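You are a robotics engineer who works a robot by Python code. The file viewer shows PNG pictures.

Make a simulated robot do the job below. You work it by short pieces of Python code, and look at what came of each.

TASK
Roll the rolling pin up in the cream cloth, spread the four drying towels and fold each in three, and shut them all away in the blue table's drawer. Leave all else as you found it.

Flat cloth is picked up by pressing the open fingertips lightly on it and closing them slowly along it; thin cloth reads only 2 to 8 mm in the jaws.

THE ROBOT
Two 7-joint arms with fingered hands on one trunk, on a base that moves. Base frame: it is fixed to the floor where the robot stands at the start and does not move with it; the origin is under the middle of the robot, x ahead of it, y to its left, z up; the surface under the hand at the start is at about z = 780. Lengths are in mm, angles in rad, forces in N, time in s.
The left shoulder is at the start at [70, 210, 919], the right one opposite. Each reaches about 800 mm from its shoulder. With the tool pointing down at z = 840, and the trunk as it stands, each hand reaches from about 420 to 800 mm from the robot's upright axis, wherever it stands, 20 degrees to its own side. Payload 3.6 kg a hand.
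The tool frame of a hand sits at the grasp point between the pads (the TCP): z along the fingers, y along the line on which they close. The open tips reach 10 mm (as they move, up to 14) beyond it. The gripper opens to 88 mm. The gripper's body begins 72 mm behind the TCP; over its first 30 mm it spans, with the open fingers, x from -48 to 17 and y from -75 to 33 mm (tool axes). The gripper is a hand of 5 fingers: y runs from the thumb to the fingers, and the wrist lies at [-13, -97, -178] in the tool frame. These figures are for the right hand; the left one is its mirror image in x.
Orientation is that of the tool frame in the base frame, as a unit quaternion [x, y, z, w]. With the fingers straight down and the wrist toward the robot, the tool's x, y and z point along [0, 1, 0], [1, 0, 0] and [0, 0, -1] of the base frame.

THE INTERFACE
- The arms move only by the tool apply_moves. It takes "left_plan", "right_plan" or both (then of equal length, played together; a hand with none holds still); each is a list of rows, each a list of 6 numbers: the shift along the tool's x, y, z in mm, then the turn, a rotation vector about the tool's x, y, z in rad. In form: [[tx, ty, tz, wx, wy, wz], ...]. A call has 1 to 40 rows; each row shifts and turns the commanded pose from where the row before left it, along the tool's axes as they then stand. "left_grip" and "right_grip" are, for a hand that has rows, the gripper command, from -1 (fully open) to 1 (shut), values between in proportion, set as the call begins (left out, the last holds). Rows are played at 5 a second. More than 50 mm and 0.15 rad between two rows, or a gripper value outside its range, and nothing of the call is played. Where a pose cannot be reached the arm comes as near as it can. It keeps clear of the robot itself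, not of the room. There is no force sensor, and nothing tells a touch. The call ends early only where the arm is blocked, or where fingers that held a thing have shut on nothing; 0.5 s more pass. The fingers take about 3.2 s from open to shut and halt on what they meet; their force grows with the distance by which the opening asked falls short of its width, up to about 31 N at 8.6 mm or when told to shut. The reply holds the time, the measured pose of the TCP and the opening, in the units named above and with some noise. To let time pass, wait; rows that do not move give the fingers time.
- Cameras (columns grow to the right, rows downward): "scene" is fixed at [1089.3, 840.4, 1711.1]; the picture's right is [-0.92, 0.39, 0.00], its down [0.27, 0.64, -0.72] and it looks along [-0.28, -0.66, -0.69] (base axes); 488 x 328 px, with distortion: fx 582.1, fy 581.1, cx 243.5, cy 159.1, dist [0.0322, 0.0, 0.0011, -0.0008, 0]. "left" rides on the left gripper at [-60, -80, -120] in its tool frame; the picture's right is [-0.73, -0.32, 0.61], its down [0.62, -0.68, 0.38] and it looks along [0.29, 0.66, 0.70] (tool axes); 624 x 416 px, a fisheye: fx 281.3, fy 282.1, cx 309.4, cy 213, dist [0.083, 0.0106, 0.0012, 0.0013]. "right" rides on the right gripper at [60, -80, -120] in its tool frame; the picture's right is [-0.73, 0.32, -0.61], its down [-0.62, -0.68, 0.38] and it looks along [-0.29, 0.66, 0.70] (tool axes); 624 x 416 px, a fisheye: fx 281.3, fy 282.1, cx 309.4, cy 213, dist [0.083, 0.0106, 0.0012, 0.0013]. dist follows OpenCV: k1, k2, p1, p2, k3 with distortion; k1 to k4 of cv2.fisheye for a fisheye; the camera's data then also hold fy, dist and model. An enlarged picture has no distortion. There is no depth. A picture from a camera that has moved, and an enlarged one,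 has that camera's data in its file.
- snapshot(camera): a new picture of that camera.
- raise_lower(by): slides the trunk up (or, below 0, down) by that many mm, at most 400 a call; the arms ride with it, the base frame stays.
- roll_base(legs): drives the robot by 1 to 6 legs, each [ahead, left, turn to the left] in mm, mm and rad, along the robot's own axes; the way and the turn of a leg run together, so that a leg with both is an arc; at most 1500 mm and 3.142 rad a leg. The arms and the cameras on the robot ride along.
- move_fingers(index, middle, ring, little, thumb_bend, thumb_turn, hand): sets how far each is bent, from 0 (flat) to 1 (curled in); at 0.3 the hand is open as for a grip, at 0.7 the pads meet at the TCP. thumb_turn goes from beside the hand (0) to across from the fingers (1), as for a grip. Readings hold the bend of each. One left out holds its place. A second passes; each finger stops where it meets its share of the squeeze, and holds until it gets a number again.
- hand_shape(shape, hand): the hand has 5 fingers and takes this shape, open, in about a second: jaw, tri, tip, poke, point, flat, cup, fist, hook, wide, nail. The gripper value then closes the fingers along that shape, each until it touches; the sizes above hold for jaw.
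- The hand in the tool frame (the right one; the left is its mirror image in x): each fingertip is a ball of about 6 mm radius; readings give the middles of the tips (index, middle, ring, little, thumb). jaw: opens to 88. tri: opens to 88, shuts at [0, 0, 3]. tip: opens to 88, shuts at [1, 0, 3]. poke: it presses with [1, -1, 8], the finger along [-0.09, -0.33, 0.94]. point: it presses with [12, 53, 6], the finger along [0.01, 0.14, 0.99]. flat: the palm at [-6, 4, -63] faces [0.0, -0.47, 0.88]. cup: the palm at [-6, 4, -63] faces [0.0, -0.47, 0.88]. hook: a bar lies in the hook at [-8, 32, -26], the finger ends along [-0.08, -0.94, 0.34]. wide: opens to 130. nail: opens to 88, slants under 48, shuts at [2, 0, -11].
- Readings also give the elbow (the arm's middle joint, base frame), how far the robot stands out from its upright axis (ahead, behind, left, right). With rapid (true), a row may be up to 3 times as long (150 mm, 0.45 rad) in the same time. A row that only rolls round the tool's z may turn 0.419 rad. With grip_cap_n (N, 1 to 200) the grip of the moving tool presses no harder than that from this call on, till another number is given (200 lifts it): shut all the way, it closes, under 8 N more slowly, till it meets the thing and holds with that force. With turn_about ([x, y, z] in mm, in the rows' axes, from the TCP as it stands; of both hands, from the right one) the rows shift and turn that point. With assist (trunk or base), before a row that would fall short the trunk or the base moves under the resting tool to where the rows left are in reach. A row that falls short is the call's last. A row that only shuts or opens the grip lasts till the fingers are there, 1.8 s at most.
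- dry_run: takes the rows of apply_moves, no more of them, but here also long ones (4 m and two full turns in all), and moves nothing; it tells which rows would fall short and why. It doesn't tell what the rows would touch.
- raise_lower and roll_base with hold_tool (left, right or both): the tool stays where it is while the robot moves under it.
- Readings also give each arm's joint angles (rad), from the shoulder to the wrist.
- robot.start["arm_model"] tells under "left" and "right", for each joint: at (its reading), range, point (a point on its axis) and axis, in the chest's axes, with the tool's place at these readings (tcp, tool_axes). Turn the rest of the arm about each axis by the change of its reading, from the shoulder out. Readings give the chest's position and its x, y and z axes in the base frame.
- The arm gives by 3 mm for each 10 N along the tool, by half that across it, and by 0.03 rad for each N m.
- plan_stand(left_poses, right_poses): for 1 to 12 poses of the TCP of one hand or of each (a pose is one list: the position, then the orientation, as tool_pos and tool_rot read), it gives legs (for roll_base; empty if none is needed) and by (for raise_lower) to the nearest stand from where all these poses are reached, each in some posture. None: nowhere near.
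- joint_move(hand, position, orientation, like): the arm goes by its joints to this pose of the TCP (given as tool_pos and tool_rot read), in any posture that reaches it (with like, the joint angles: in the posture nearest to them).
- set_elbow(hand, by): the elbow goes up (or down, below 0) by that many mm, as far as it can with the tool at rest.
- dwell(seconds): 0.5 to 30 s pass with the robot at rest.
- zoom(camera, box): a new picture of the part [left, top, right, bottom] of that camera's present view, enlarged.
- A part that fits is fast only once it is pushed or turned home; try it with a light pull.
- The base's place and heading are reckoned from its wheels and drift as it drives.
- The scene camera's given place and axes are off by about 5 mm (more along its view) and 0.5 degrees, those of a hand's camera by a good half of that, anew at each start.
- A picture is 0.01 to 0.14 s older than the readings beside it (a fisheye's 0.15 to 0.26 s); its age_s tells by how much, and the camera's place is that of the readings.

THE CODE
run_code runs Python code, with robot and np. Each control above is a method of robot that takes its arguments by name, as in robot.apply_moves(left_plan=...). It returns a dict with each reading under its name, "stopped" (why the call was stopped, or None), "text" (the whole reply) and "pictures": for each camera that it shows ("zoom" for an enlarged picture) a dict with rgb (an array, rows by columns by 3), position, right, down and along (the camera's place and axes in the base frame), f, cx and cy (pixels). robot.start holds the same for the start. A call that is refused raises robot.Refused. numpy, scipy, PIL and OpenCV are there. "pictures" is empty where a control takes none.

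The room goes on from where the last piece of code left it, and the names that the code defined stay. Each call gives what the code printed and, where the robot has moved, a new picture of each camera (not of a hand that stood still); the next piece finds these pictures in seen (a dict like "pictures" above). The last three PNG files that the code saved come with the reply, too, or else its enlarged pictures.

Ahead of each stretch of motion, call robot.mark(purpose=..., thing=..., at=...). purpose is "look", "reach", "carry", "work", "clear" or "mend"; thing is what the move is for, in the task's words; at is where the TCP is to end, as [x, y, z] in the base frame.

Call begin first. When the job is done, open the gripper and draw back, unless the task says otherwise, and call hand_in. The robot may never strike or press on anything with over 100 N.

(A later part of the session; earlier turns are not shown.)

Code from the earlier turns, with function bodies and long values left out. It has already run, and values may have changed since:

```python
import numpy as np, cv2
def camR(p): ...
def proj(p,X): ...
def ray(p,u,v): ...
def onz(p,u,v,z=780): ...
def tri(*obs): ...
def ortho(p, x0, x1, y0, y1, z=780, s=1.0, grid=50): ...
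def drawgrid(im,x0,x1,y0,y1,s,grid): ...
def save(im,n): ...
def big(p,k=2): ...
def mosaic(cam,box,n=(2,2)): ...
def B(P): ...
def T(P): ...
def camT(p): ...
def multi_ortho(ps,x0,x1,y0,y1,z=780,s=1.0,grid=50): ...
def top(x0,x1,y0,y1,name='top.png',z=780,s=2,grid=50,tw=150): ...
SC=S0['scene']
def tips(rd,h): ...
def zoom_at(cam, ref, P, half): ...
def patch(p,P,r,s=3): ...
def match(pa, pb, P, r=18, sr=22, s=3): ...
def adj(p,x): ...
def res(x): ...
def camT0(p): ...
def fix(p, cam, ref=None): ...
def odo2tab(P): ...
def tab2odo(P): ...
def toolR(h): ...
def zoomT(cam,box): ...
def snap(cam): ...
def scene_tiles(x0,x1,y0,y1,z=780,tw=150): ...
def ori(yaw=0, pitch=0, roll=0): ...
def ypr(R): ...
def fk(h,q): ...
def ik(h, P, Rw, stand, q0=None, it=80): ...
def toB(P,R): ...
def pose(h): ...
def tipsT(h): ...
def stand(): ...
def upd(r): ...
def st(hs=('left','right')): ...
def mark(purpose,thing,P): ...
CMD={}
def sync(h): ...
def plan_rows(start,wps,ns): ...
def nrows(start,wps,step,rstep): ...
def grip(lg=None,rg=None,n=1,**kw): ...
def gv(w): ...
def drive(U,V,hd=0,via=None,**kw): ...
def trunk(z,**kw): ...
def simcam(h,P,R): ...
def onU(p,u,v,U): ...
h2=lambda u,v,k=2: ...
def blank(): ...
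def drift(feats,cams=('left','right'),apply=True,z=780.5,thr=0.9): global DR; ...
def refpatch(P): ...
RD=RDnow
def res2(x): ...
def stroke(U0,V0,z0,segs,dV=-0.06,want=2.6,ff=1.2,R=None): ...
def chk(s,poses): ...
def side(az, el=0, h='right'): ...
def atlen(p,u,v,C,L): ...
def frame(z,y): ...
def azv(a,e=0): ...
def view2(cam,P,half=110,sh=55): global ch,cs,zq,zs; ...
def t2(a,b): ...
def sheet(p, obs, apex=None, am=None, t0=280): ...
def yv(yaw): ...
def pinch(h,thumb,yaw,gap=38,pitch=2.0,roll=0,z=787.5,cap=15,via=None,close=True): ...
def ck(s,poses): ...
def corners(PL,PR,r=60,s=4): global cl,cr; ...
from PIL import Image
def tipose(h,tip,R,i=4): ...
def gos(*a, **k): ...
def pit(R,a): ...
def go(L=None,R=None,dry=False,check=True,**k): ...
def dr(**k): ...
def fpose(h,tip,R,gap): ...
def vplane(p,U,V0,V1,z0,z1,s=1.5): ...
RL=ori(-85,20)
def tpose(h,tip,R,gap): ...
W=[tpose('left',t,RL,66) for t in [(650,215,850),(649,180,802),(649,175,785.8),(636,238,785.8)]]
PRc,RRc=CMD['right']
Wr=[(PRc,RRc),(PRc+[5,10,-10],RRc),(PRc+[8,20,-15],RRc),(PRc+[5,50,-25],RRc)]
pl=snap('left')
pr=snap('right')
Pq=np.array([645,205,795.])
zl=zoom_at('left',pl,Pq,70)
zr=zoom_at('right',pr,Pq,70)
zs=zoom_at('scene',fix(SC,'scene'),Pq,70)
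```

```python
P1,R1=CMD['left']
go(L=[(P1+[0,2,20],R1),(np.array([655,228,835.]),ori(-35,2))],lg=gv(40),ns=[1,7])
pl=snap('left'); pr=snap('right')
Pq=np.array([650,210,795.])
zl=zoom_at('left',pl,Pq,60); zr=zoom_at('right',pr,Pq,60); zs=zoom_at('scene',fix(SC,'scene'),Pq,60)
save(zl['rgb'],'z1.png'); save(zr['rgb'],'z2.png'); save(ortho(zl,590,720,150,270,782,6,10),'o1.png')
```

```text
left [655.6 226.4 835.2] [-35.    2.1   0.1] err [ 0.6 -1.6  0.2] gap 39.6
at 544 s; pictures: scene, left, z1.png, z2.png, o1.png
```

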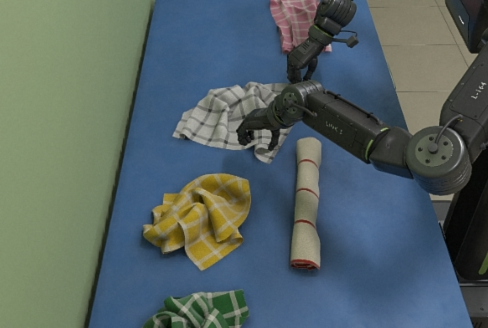

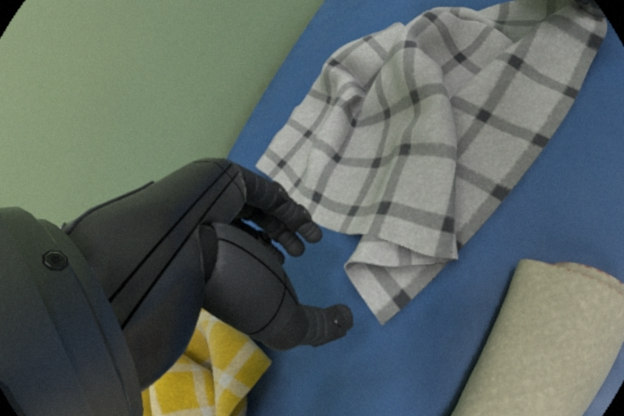

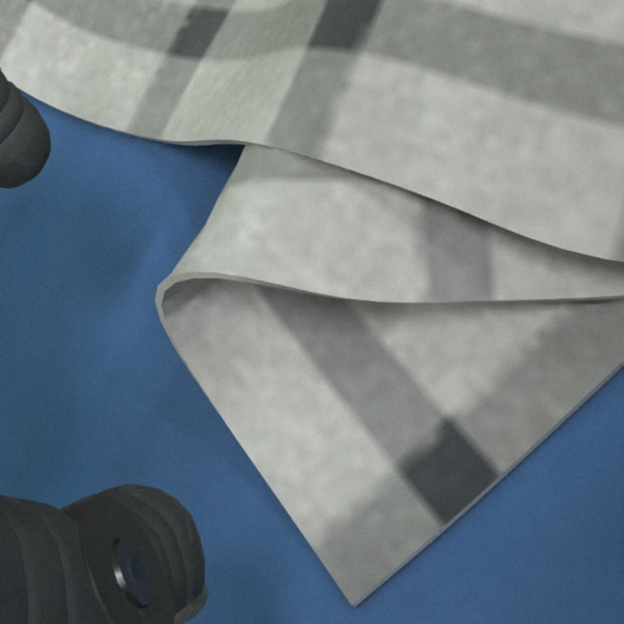

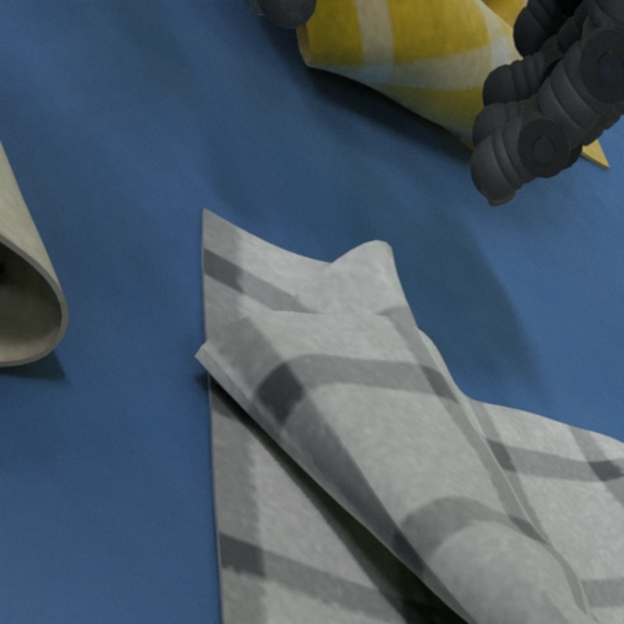

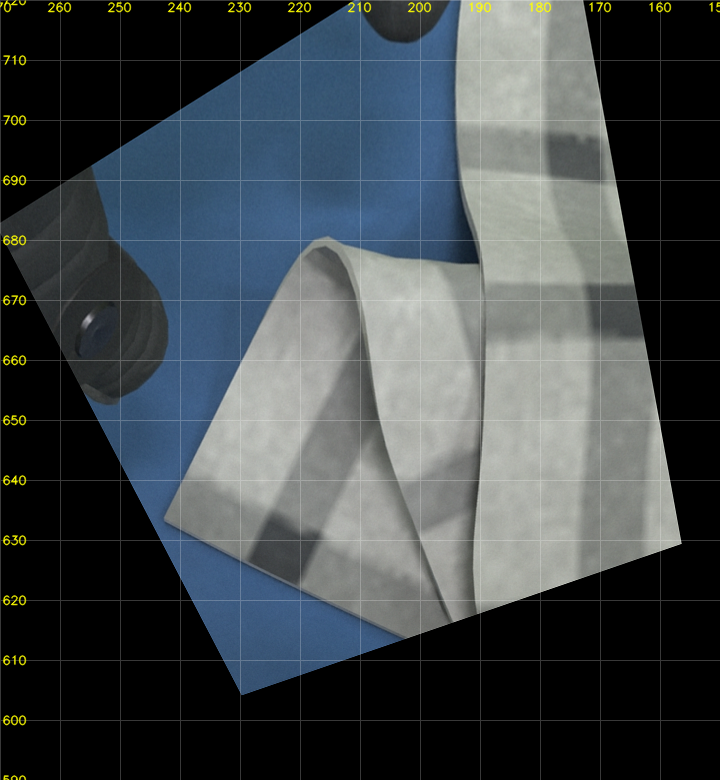

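```python
PL,RL=pinch('left',(642,221),-17,gap=40,pitch=0.8,z=788)
go(L=[(PL+[0,4,22],RL),(PL,RL)],ns=[3,2],hold=1)
print(tipsT('left').round(1))
gos(L=(PL+[3,-1,-0.8],ori(-17,2.5)),lg=gv(12),ns=[5],hold=1,grip_cap_n=15)
print(np.round(RD['left_fingertips'],1))
a=zoomT('left',[250,180,430,350])['rgb']; pr=snap('right'); b=zoom_at('right',pr,pose('left')[0],50)['rgb']; save(np.hstack([a,b]),'z1.png')
save(zoom_at('scene',fix(SC,'scene'),pose('left')[0],50)['rgb'],'z3.png')
```

```text
left [667.3 211.8 790. ] [-16.9   0.7  -0.1] err [ 0.4 -1.6  2. ] gap 39.6
[[691.3 199.3 786.6]
 [694.6 212.2 787.3]
 [698.9 226.4 790. ]
 [704.9 238.6 800.5]
 [641.  219.5 787.7]]
left [669.9 211.1 788.2] [-16.7   2.5   0.1] err [ 0.  -1.3  1. ] gap 9.0
[[ -5.    7.2   1.5]
 [  9.2   7.4   2.1]
 [ 23.1   5.2   0. ]
 [ 35.3   6.8 -10.2]
 [ -0.6  -4.9   0.4]]
at 547 s; pictures: scene, left, z1.png, z3.png
```

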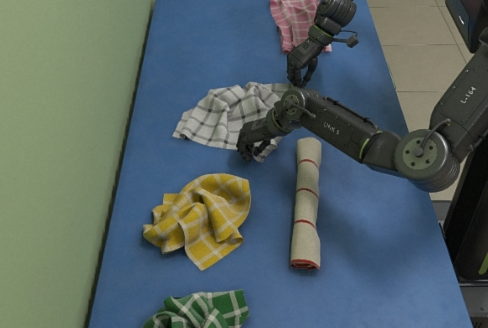

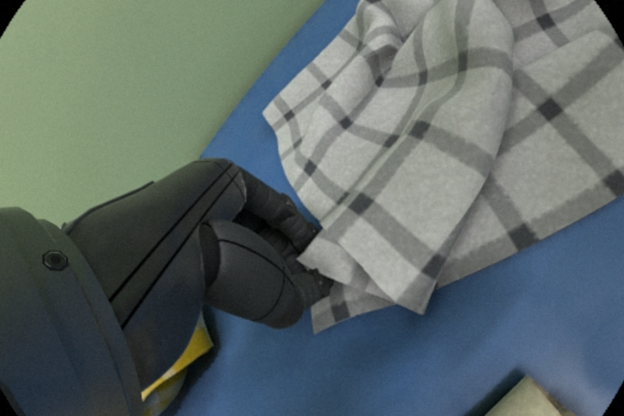

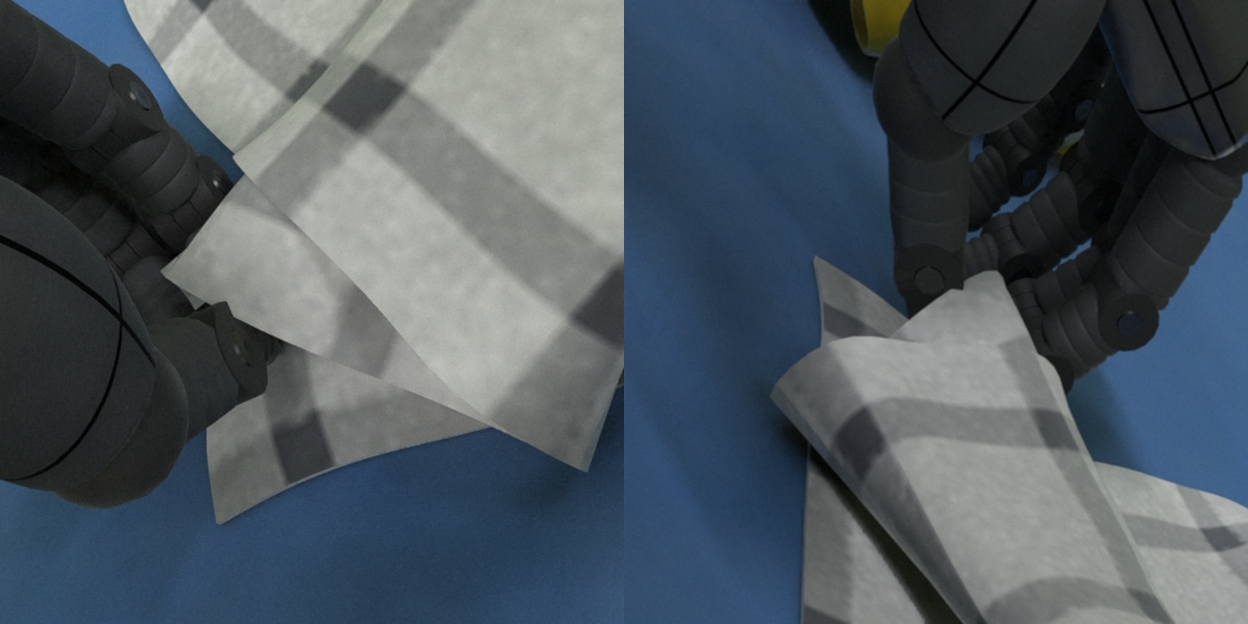

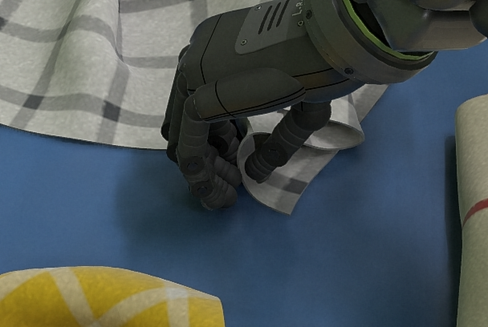

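```python
try: grip(lg=1,n=3,grip_cap_n=15)
except Exception as e: print(e)
mark('work','grey drying towel',[640,200,950])
gos(L=[([668,211,820],ori(-20,2)),([640,205,950],ori(-35,2))],R=[([560,-10,850],ori(30,0)),([620,-55,960],ori(35,2))],ns=[2,5])
print(np.round(RD['left_fingertips'],1))
```

```text
gaps 3.0 0.0
left [639.8 204.1 949.4] [-34.7   2.1   0.4] err [-0.2 -0.9 -0.6] gap 2.5
right [619.5 -55.2 959.6] [34.8  2.  -0.1] err [-0.5 -0.2 -0.4] gap 0.0
[[ -6.2   7.2   3.5]
 [  8.7   2.6   1.7]
 [ 22.8   0.6  -0.3]
 [ 35.2   1.2 -10.2]
 [ -0.7  -2.7   1.1]]
at 551 s; pictures: scene, right, left
```

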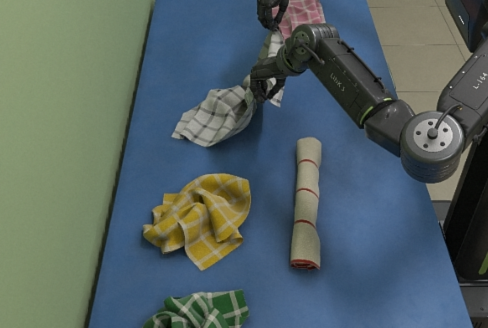

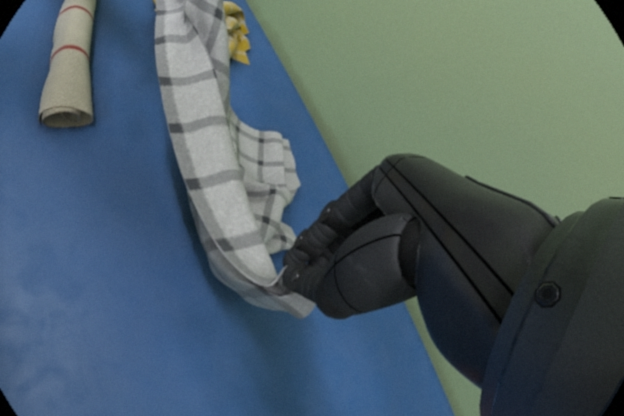

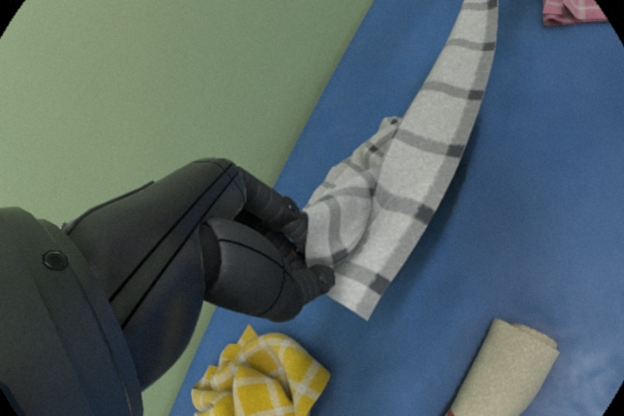

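```python
mark('work','grey drying towel',[600,205,1250])
gos(L=[([660,208,1100],ori(-35,4)),([610,210,1250],ori(-30,10))],R=[([660,-62,1105],ori(35,4)),([610,-66,1258],ori(30,10))],step=35)
upd(robot.dwell(seconds=1.0))
pl=snap('left'); pr=snap('right')
save(np.hstack([vplane(pl,610,-130,270,760,1290),vplane(pr,610,-130,270,760,1290)]),'v1.png')
b=zoomT('scene',[200,0,380,121])['rgb']; Image.fromarray(b).resize((976,656),Image.LANCZOS).save('z3.png')
```

```text
left [ 610.2  208.1 1249.4] [-29.8   9.9   0.1] err [ 0.2 -1.9 -0.6] gap 2.5
right [ 609.6  -66.4 1257.4] [29.9 10.2  0.1] err [-0.4 -0.4 -0.6] gap 0.0
at 556 s; pictures: scene, right, left, v1.png, z3.png
```

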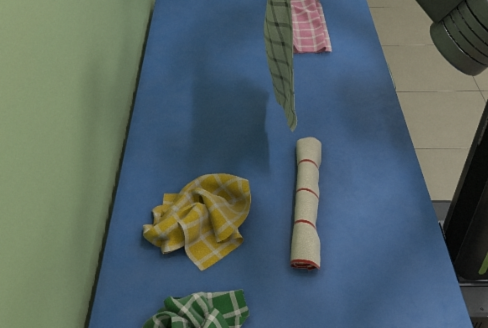

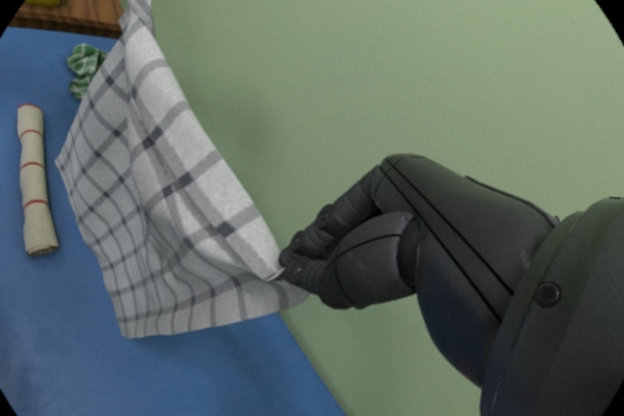

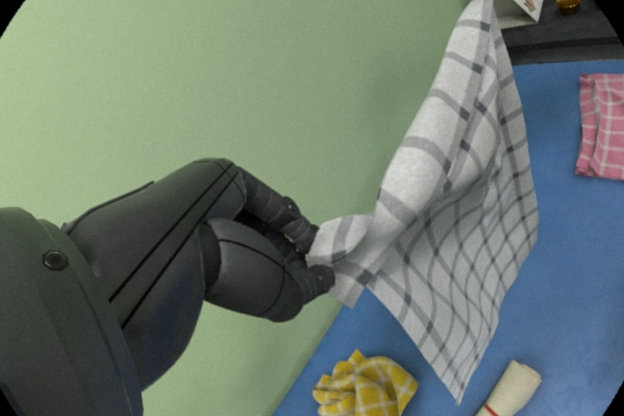

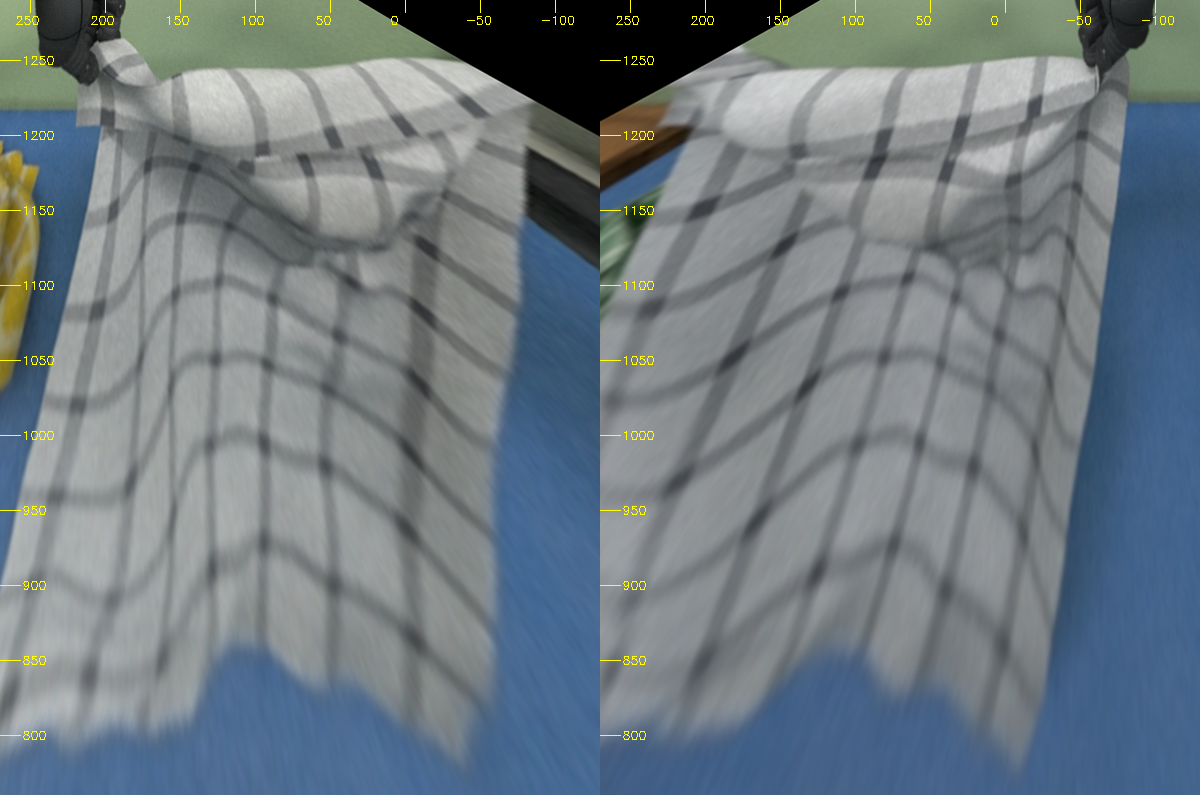

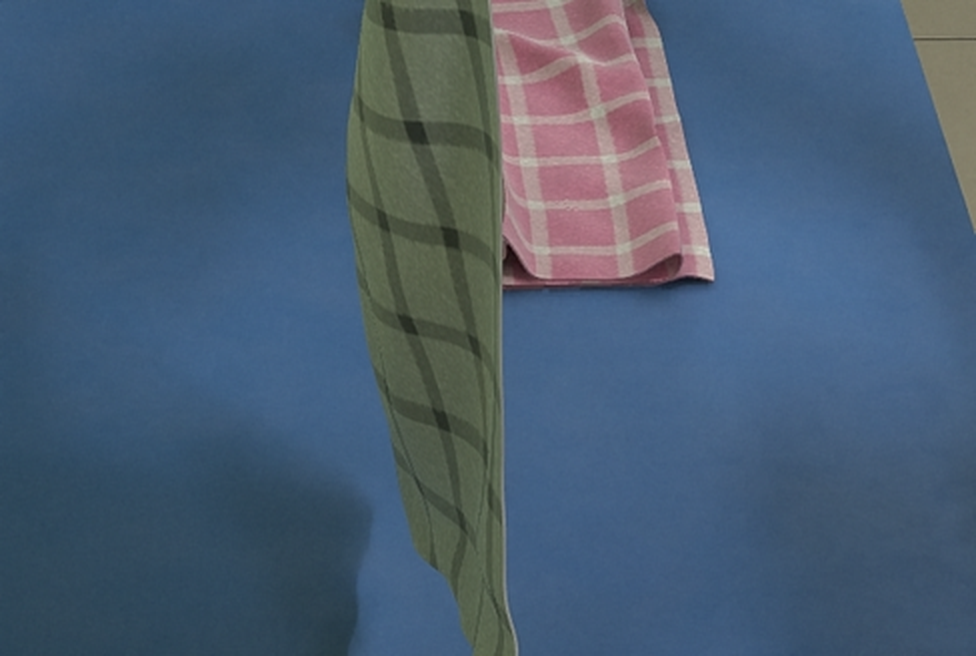

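```python
pl=snap('left'); pr=snap('right')
zl=zoomT('left',[290,0,560,330]); zr=zoomT('right',[70,0,340,330])
save(np.hstack([zl['rgb'],zr['rgb']]),'z1.png'); print(zl['rgb'].shape)
save(np.hstack([vplane(pl,600,-130,270,1100,1290,3),]),'v1.png')
save(np.hstack([vplane(pr,600,-130,270,1100,1290,3),]),'v2.png')
```

```text
(624, 624, 3)
at 557 s; pictures: z1.png, v1.png, v2.png
```

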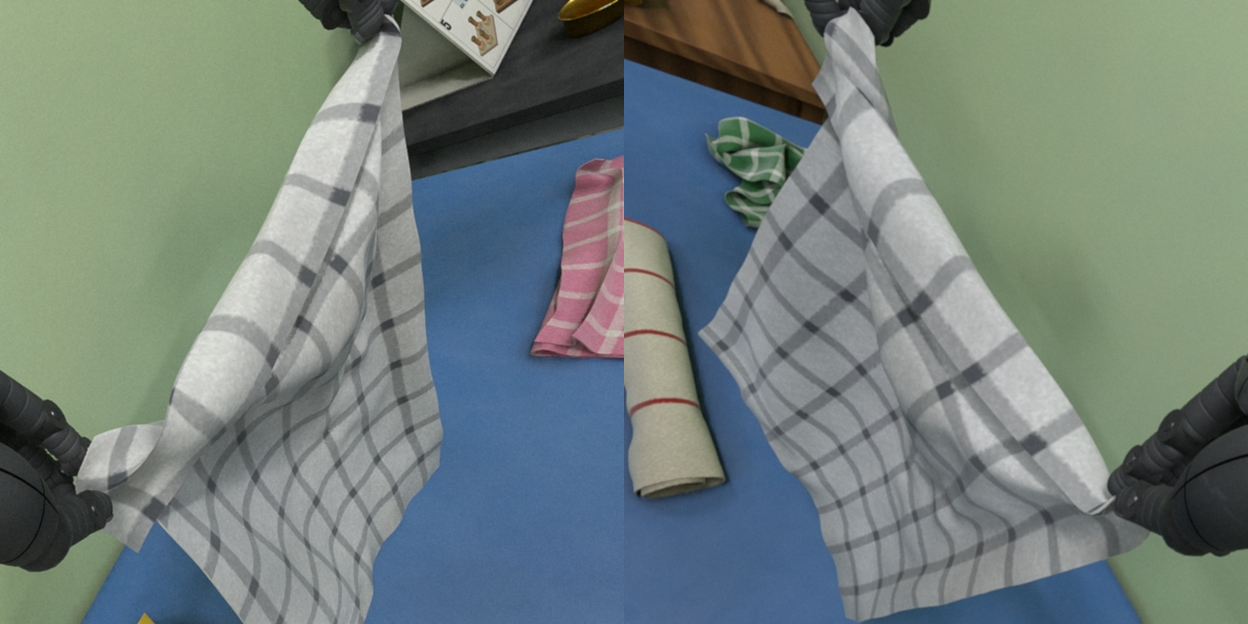

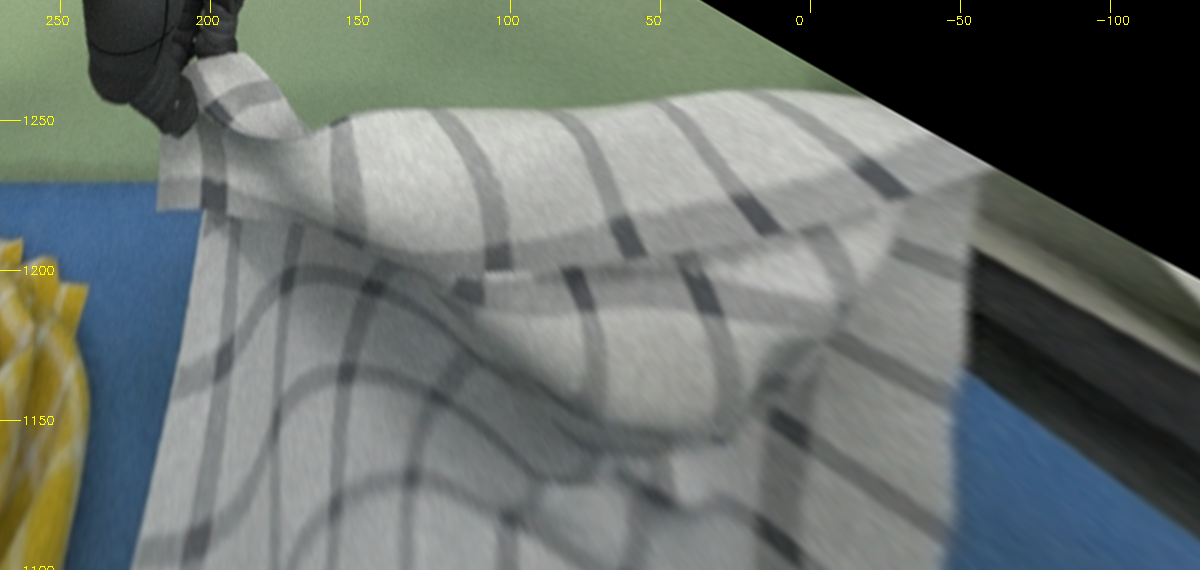

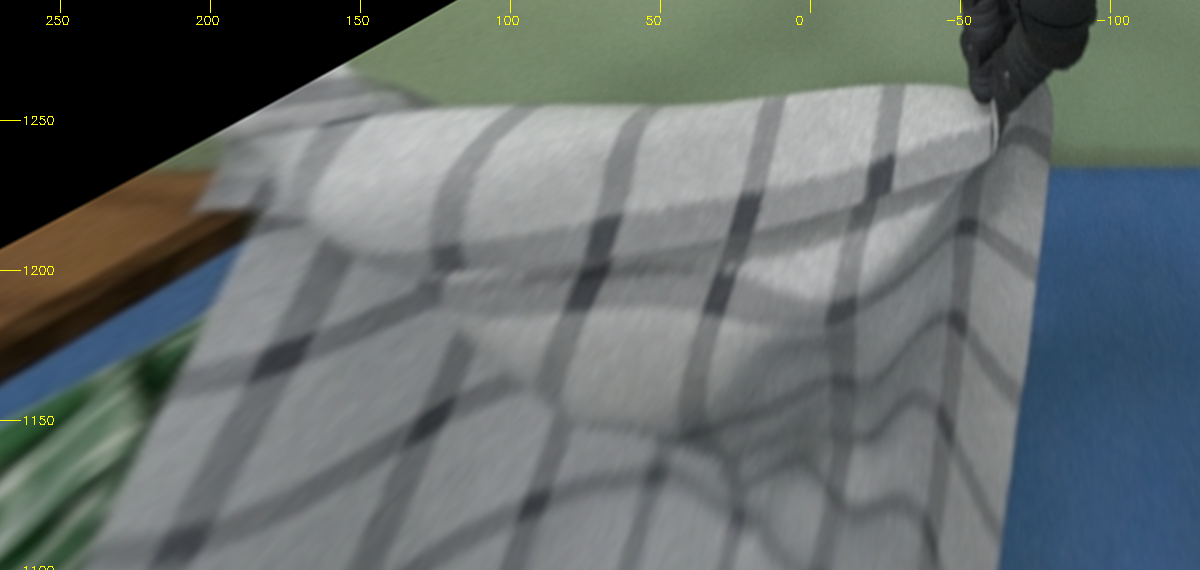

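```python
mark('carry','grey drying towel',[600,125,1250])
drive(115,5,0)
upd(robot.dwell(seconds=1.5))
pl=snap('left'); pr=snap('right'); PLn=pose('left')[0]; PRn=pose('right')[0]
zs_=[]
for Pq in ([PLn[0],PLn[1]+15,830],[PRn[0],PRn[1]-15,830]):
    a=zoom_at('left',pl,np.array(Pq,float),90); b=zoom_at('right',pr,np.array(Pq,float),90); zs_+= [a,b]
save(np.vstack([np.hstack([zs_[0]['rgb'],zs_[1]['rgb']]),np.hstack([zs_[2]['rgb'],zs_[3]['rgb']])]),'z1.png')
```

```text
left [ 599.2  120.5 1250. ] [-29.7   9.9   0.1] gap 2.5 q [ 2.06  0.9  -1.44  2.    1.57 -1.25  0.69]
right [ 599.3 -154.2 1257.5] [30.2 10.2  0.1] gap 0.0 q [ 2.07  1.02 -1.42  1.98  1.65 -1.25  0.54]
stand [ 114.4    9.     0.3 1199.5] t 558.9
at 562 s; pictures: scene, right, left, z1.png
```

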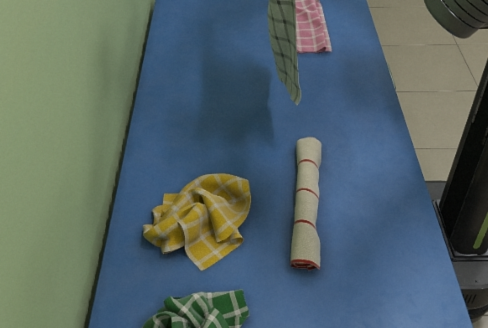

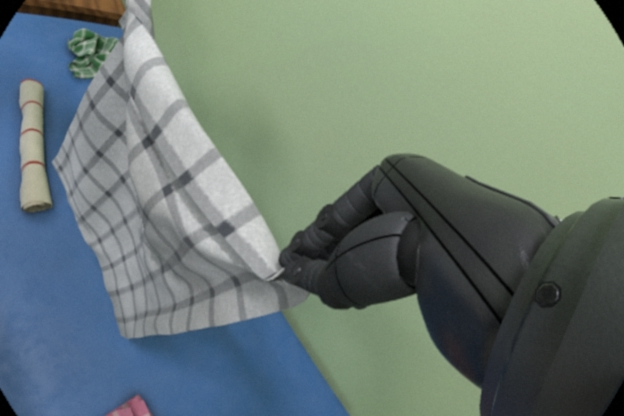

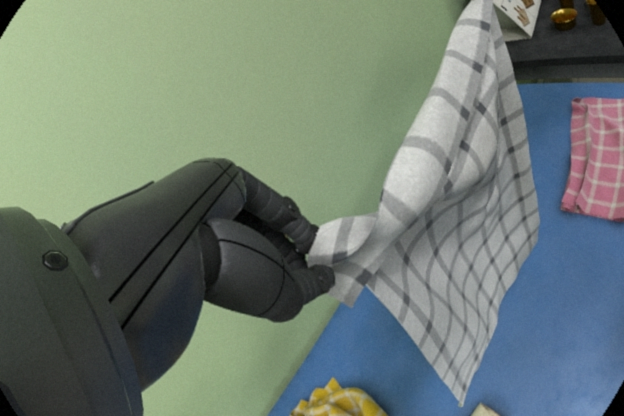

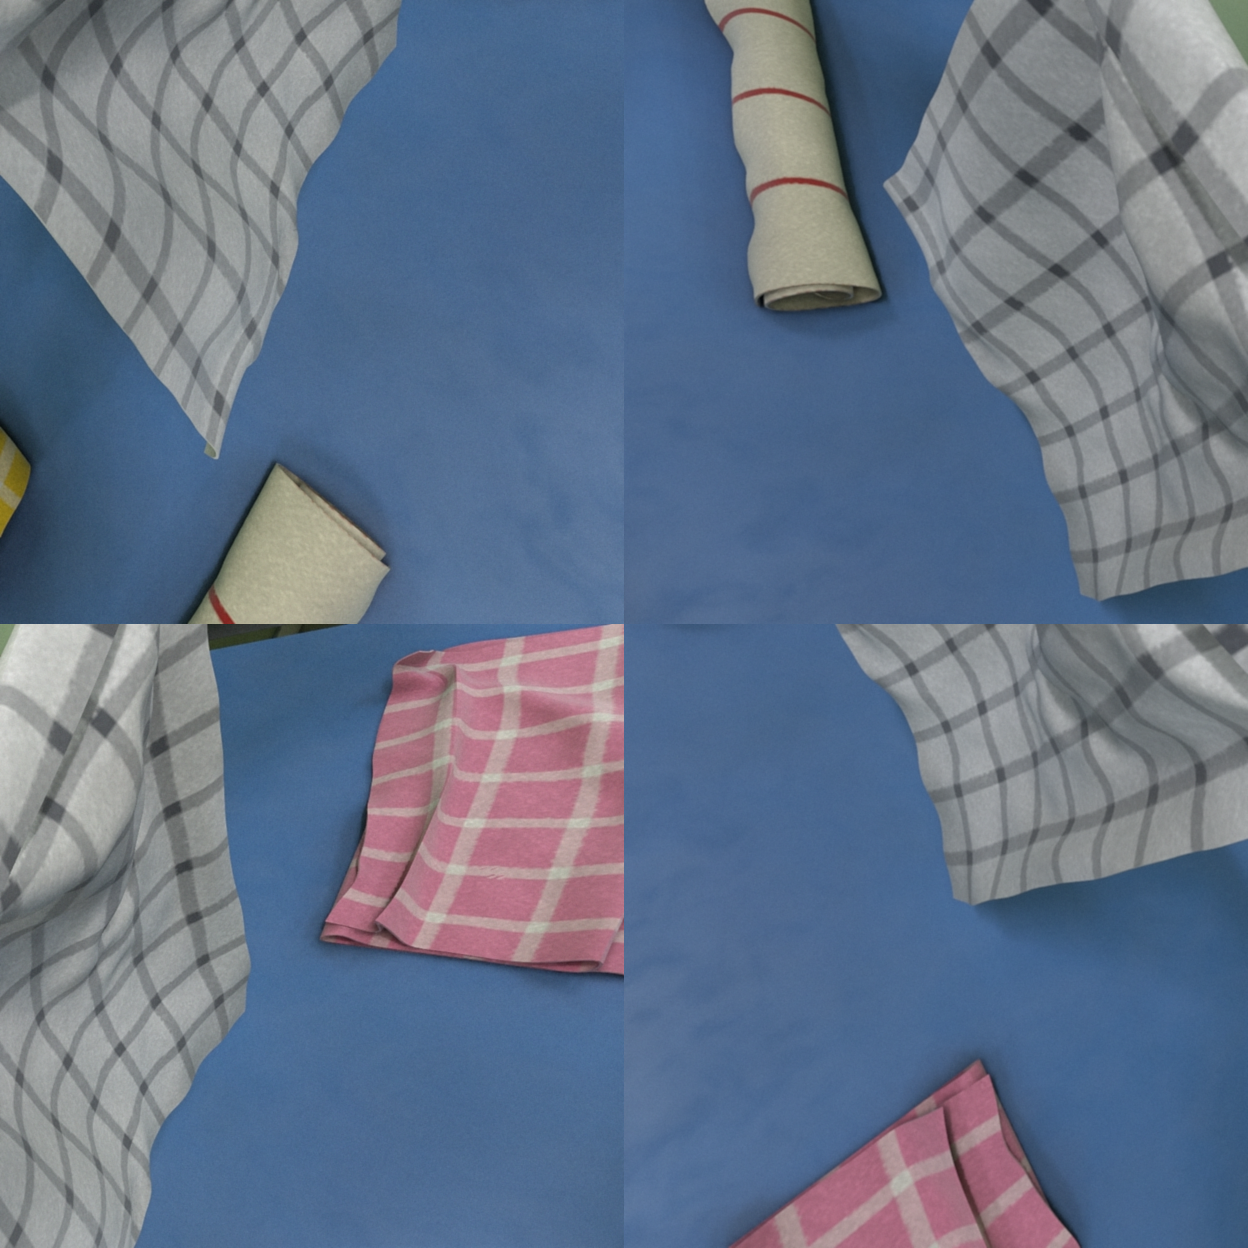

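```python
print('BL',tri((zs_[0],217,455),(zs_[1],260,183)))
print('BR',tri((zs_[2],244,1010-624),(zs_[3],330,897-624)))
print('pink far-left',onz(zs_[2],321,938-624,783),onz(zs_[3],356,1060-624,783))
b=zoom_at('scene',fix(SC,'scene'),np.array([582,-205,783.]),40); save(b['rgb'],'z3.png')
L_=[([800,125,1222],ori(-25,15)),([770,125,1180],ori(-25,15)),([690,125,1130],ori(-25,10)),([400,125,840],ori(-35,5)),([275,125,800],ori(-40,5))]
R_=[([800,-150,1235],ori(25,15)),([770,-150,1193],ori(25,15)),([690,-150,1143],ori(25,10)),([400,-150,850],ori(35,5)),([270,-150,800],ori(40,5))]
print(dr(L=L_,R=R_))
s=stand()
for zc in (1200,1260,1320):
    print(zc,[(round(ik(h,P,R,(s[0],s[1],0,zc),q0=np.array([1.0,0.9,-1.7,2.1,0.3,-0.7,0.9]))[1]),round(float(ik(h,P,R,(s[0],s[1],0,zc),q0=np.array([1.0,0.9,-1.7,2.1,0.3,-0.7,0.9]))[3]),2)) for h,P,R in (('left',)+L_[-1],('right',)+R_[-1])])
```

```text
BL (array([571.1, 185.3, 928.2]), [0.2, 0.2])
BR (array([ 594.4, -103.6,  834.1]), [0.9, 0.9])
pink far-left [ 581.481 -203.993  783.   ] [ 581.164 -207.309  783.   ]
left hand would fall short: row 19, 20, 21, 22, 23, 24, 25, 26 (row 19: joint 4 at its end (1 is at the shoulder); short by 32.0 mm and 0.017 rad; the last pose is in rea
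1200 [(15, 0.03), (13, 0.03)]
1260 [(0, 0.19), (0, 0.2)]
1320 [(0, 0.43), (0, 0.43)]
at 562 s; pictures: scene, z3.png
```

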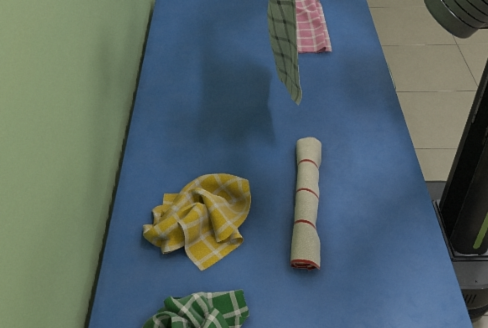

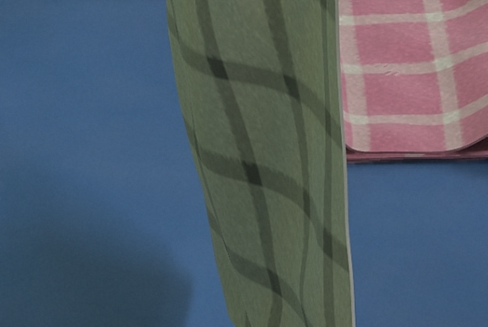

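```python
mark('work','grey drying towel',[795,120,1150])
trunk(1230,hold_tool='both')
gos(L=[([795,120,1152],ori(-25,12))],R=[([795,-146,1232],ori(25,12))],step=25)
upd(robot.dwell(seconds=1.5))
pl=snap('left'); pr=snap('right')
save(np.hstack([vplane(pl,795,-220,200,760,1270),vplane(pr,795,-220,200,760,1270)]),'v1.png')
b=zoomT('scene',[140,0,300,108])['rgb']; Image.fromarray(b).resize((976,656),Image.LANCZOS).save('z3.png')
```

```text
left [ 794.9  120.4 1152. ] [-24.9  11.7  -0.1] err [-0.1  0.4 -0. ] gap 2.5
right [ 795.4 -146.7 1232.5] [25.  12.1  0.1] err [ 0.4 -0.7  0.5] gap 0.0
at 568 s; pictures: scene, right, left, v1.png, z3.png
```

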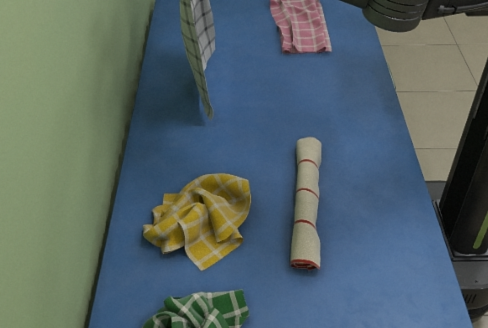

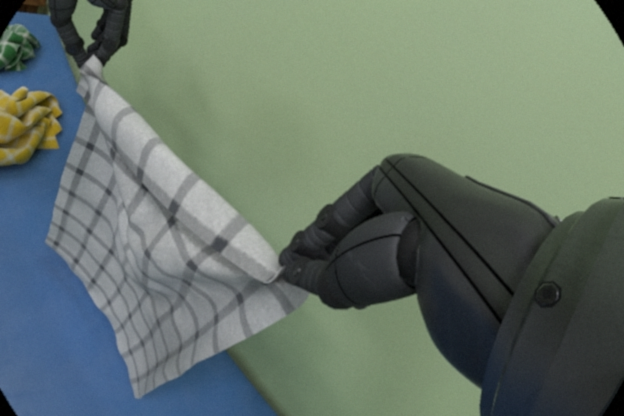

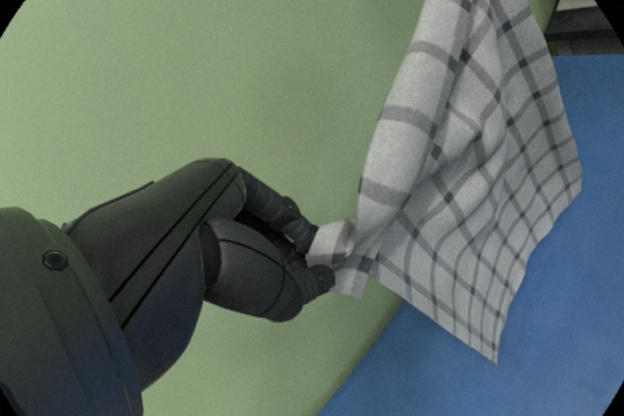

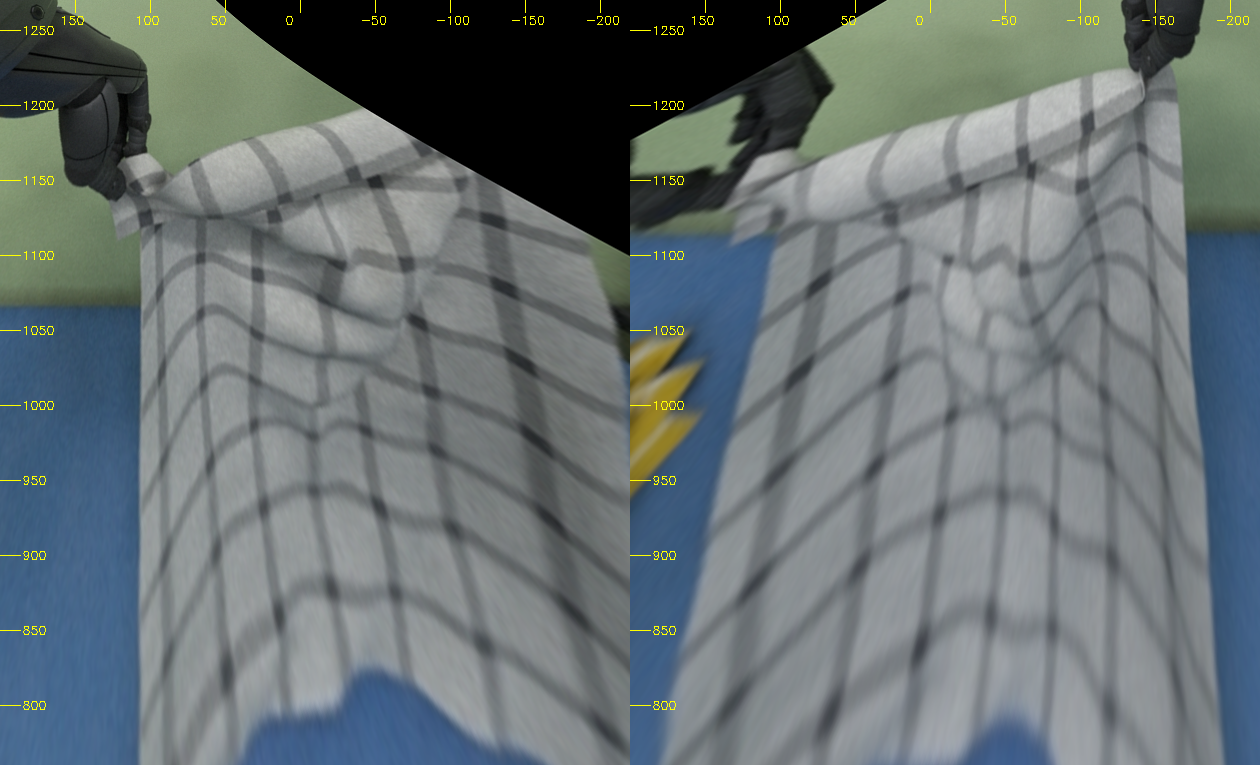

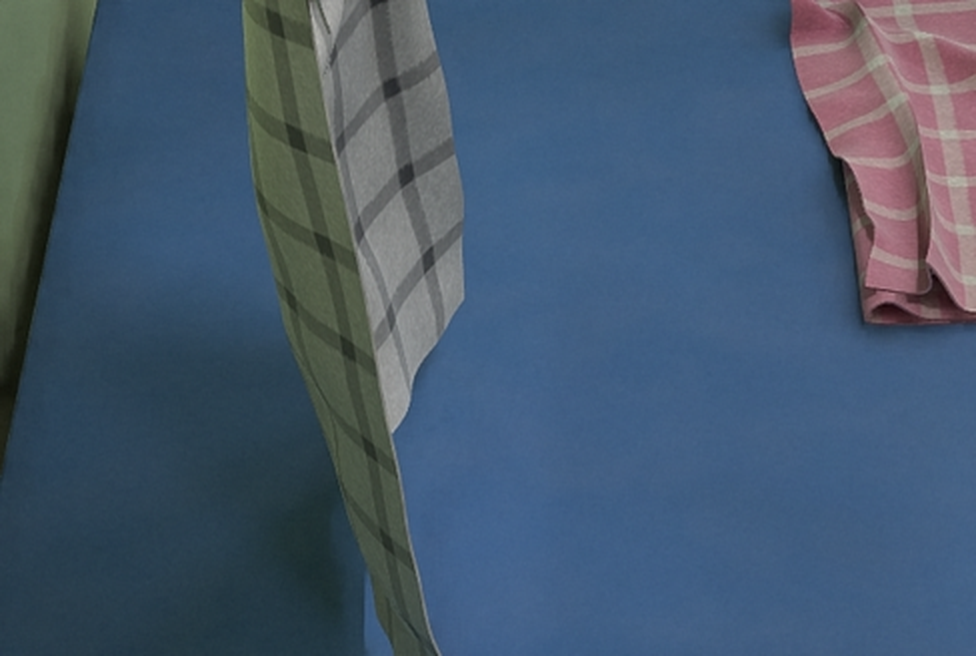

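```python
mark('work','grey drying towel',[470,122,800])
RL=ori(-28,8); RR=ori(28,8)
L_=[([822,121,1135],ori(-25,14)),([790,122,1105],ori(-25,12)),([760,122,1082],RL),([705,123,1060],RL),([560,124,915],RL)]
R_=[([822,-146,1220],ori(25,14)),([790,-147,1193],ori(25,12)),([760,-147,1170],RR),([705,-148,1147],RR),([560,-148,1000],RR)]
gos(L=L_,R=R_,ns=[2,2,2,3,7])
top(450,950,-230,230,'g_top.png',z=782,s=2,grid=50,tw=110)
```

```text
left [560.9 124.6 914.7] [-27.8   8.1  -0.1] err [ 0.9  0.6 -0.3] gap 2.3
right [ 560.5 -149.  1000.5] [28.   8.1  0. ] err [ 0.5 -1.   0.5] gap 0.0
at 572 s; pictures: scene, right, left, g_top.png
```

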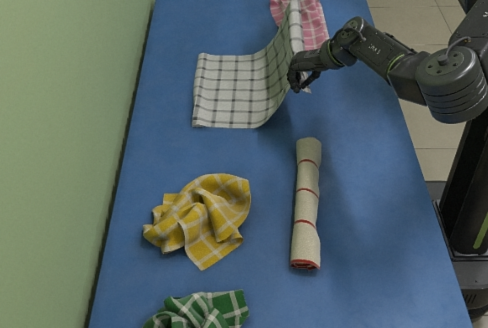

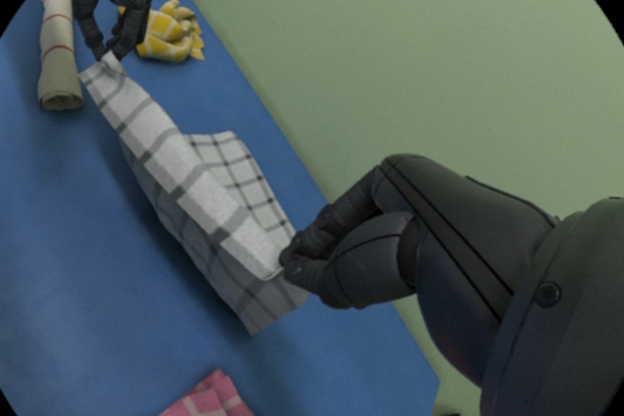

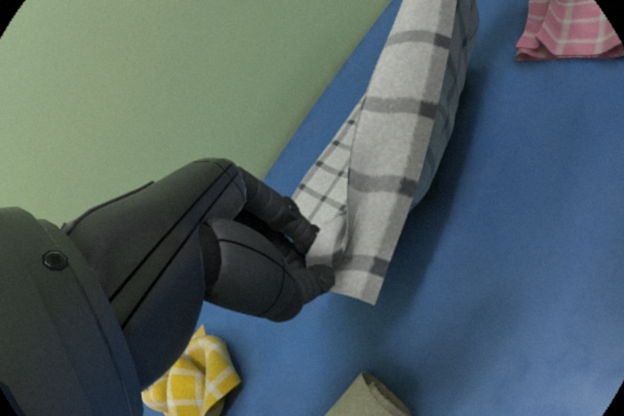

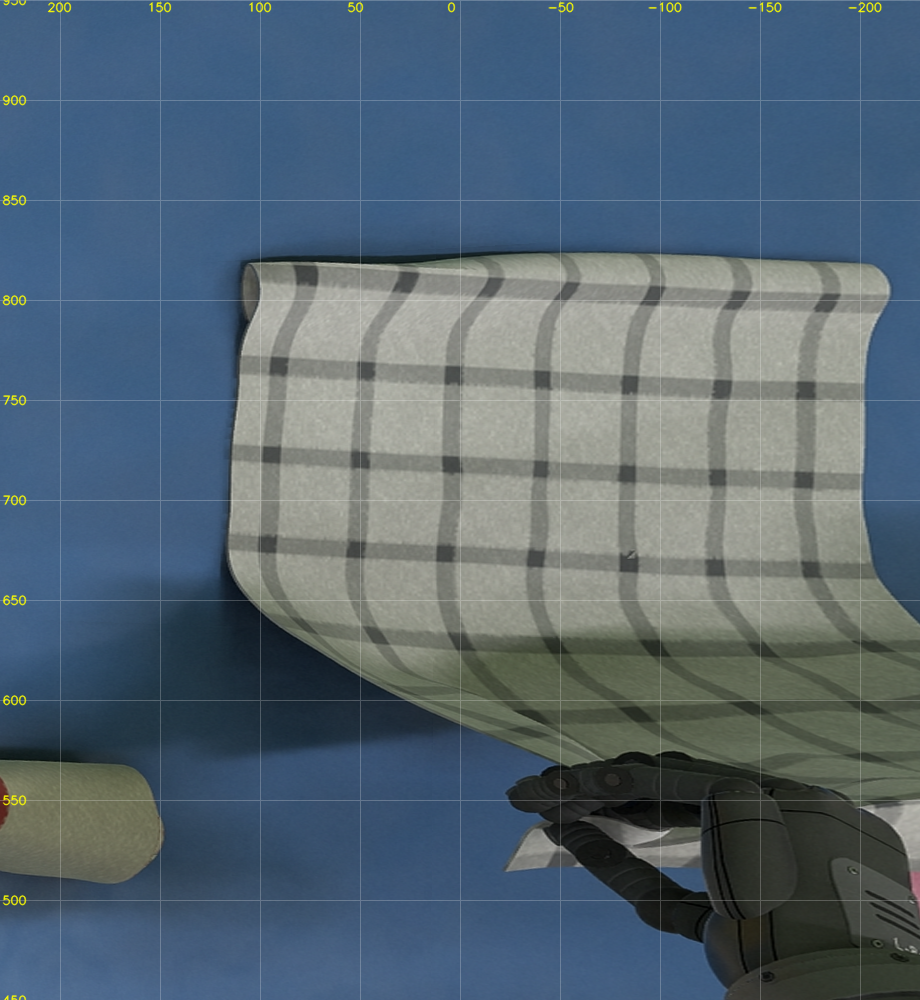

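```python
gos(L=[([486,146,913],RL)],R=[([480,-127,998],RR)],ns=[5])
top(400,950,-230,230,'g_top.png',z=782,s=2,grid=50,tw=110)
```

```text
DRY: right hand would fall short: row 3, 4, 5 (row 3: joint 4 at its end (1 is at the shoulder); short by 7.0 mm and 0.0 rad; the last pose is in reach with the trunk moved by 100.0 mm; with assist the robot looks for a place from which the rows are in reach)
left fingertips at the last pose, as now bent (base frame): [[495.0, -66.0, 911.0], [504.0, -53.0, 911.0], [514.0, -43.0, 913.0], [523.0, -35.0, 923.0], [492.0, -55.0, 911.0]]
right fingertips at the last pose, as now bent (base frame): [[384.0,
Traceback (most recent call last):
  File "code212", line 2, in <module>
    gos(L=[([486,146,913],RL)],R=[([480,-127,998],RR)],ns=[5])
    ~~~^^^^^^^^^^^^^^^^^^^^^^^^^^^^^^^^^^^^^^^^^^^^^^^^^^^^^^^
  File "code154", line 4, in gos
    try: return go(*a,**k)
                ~~^^^^^^^^
  File "code164", line 10, in go
    print('DRY:',r['text'][:500]); raise ValueError('not in reach')
                                   ^^^^^^^^^^^^^^^^^^^^^^^^^^^^^^^^
ValueError: not in reach
at 572 s; pictures: scene
```

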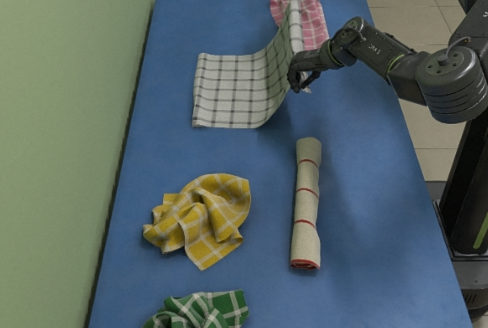

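```python
mark('work','grey drying towel',[486,146,913])
s=stand(); drive(s[0]-80,s[1]+20,0)
top(400,950,-230,230,'g_top.png',z=782,s=2,grid=50,tw=110)
```

```text
left [482.6 142.8 914.9] [-28.3   8.1  -0. ] gap 2.3 q [ 1.23  0.99 -1.76  2.25  0.37 -0.9   1.19]
right [ 481.1 -130.9 1000.3] [27.6  8.1  0. ] gap 0.0 q [ 1.48  1.18 -1.74  2.37  0.72 -0.89  1.  ]
stand [  38.    27.6   -0.4 1229.9] t 574.4
at 575 s; pictures: scene, right, left, g_top.png
```

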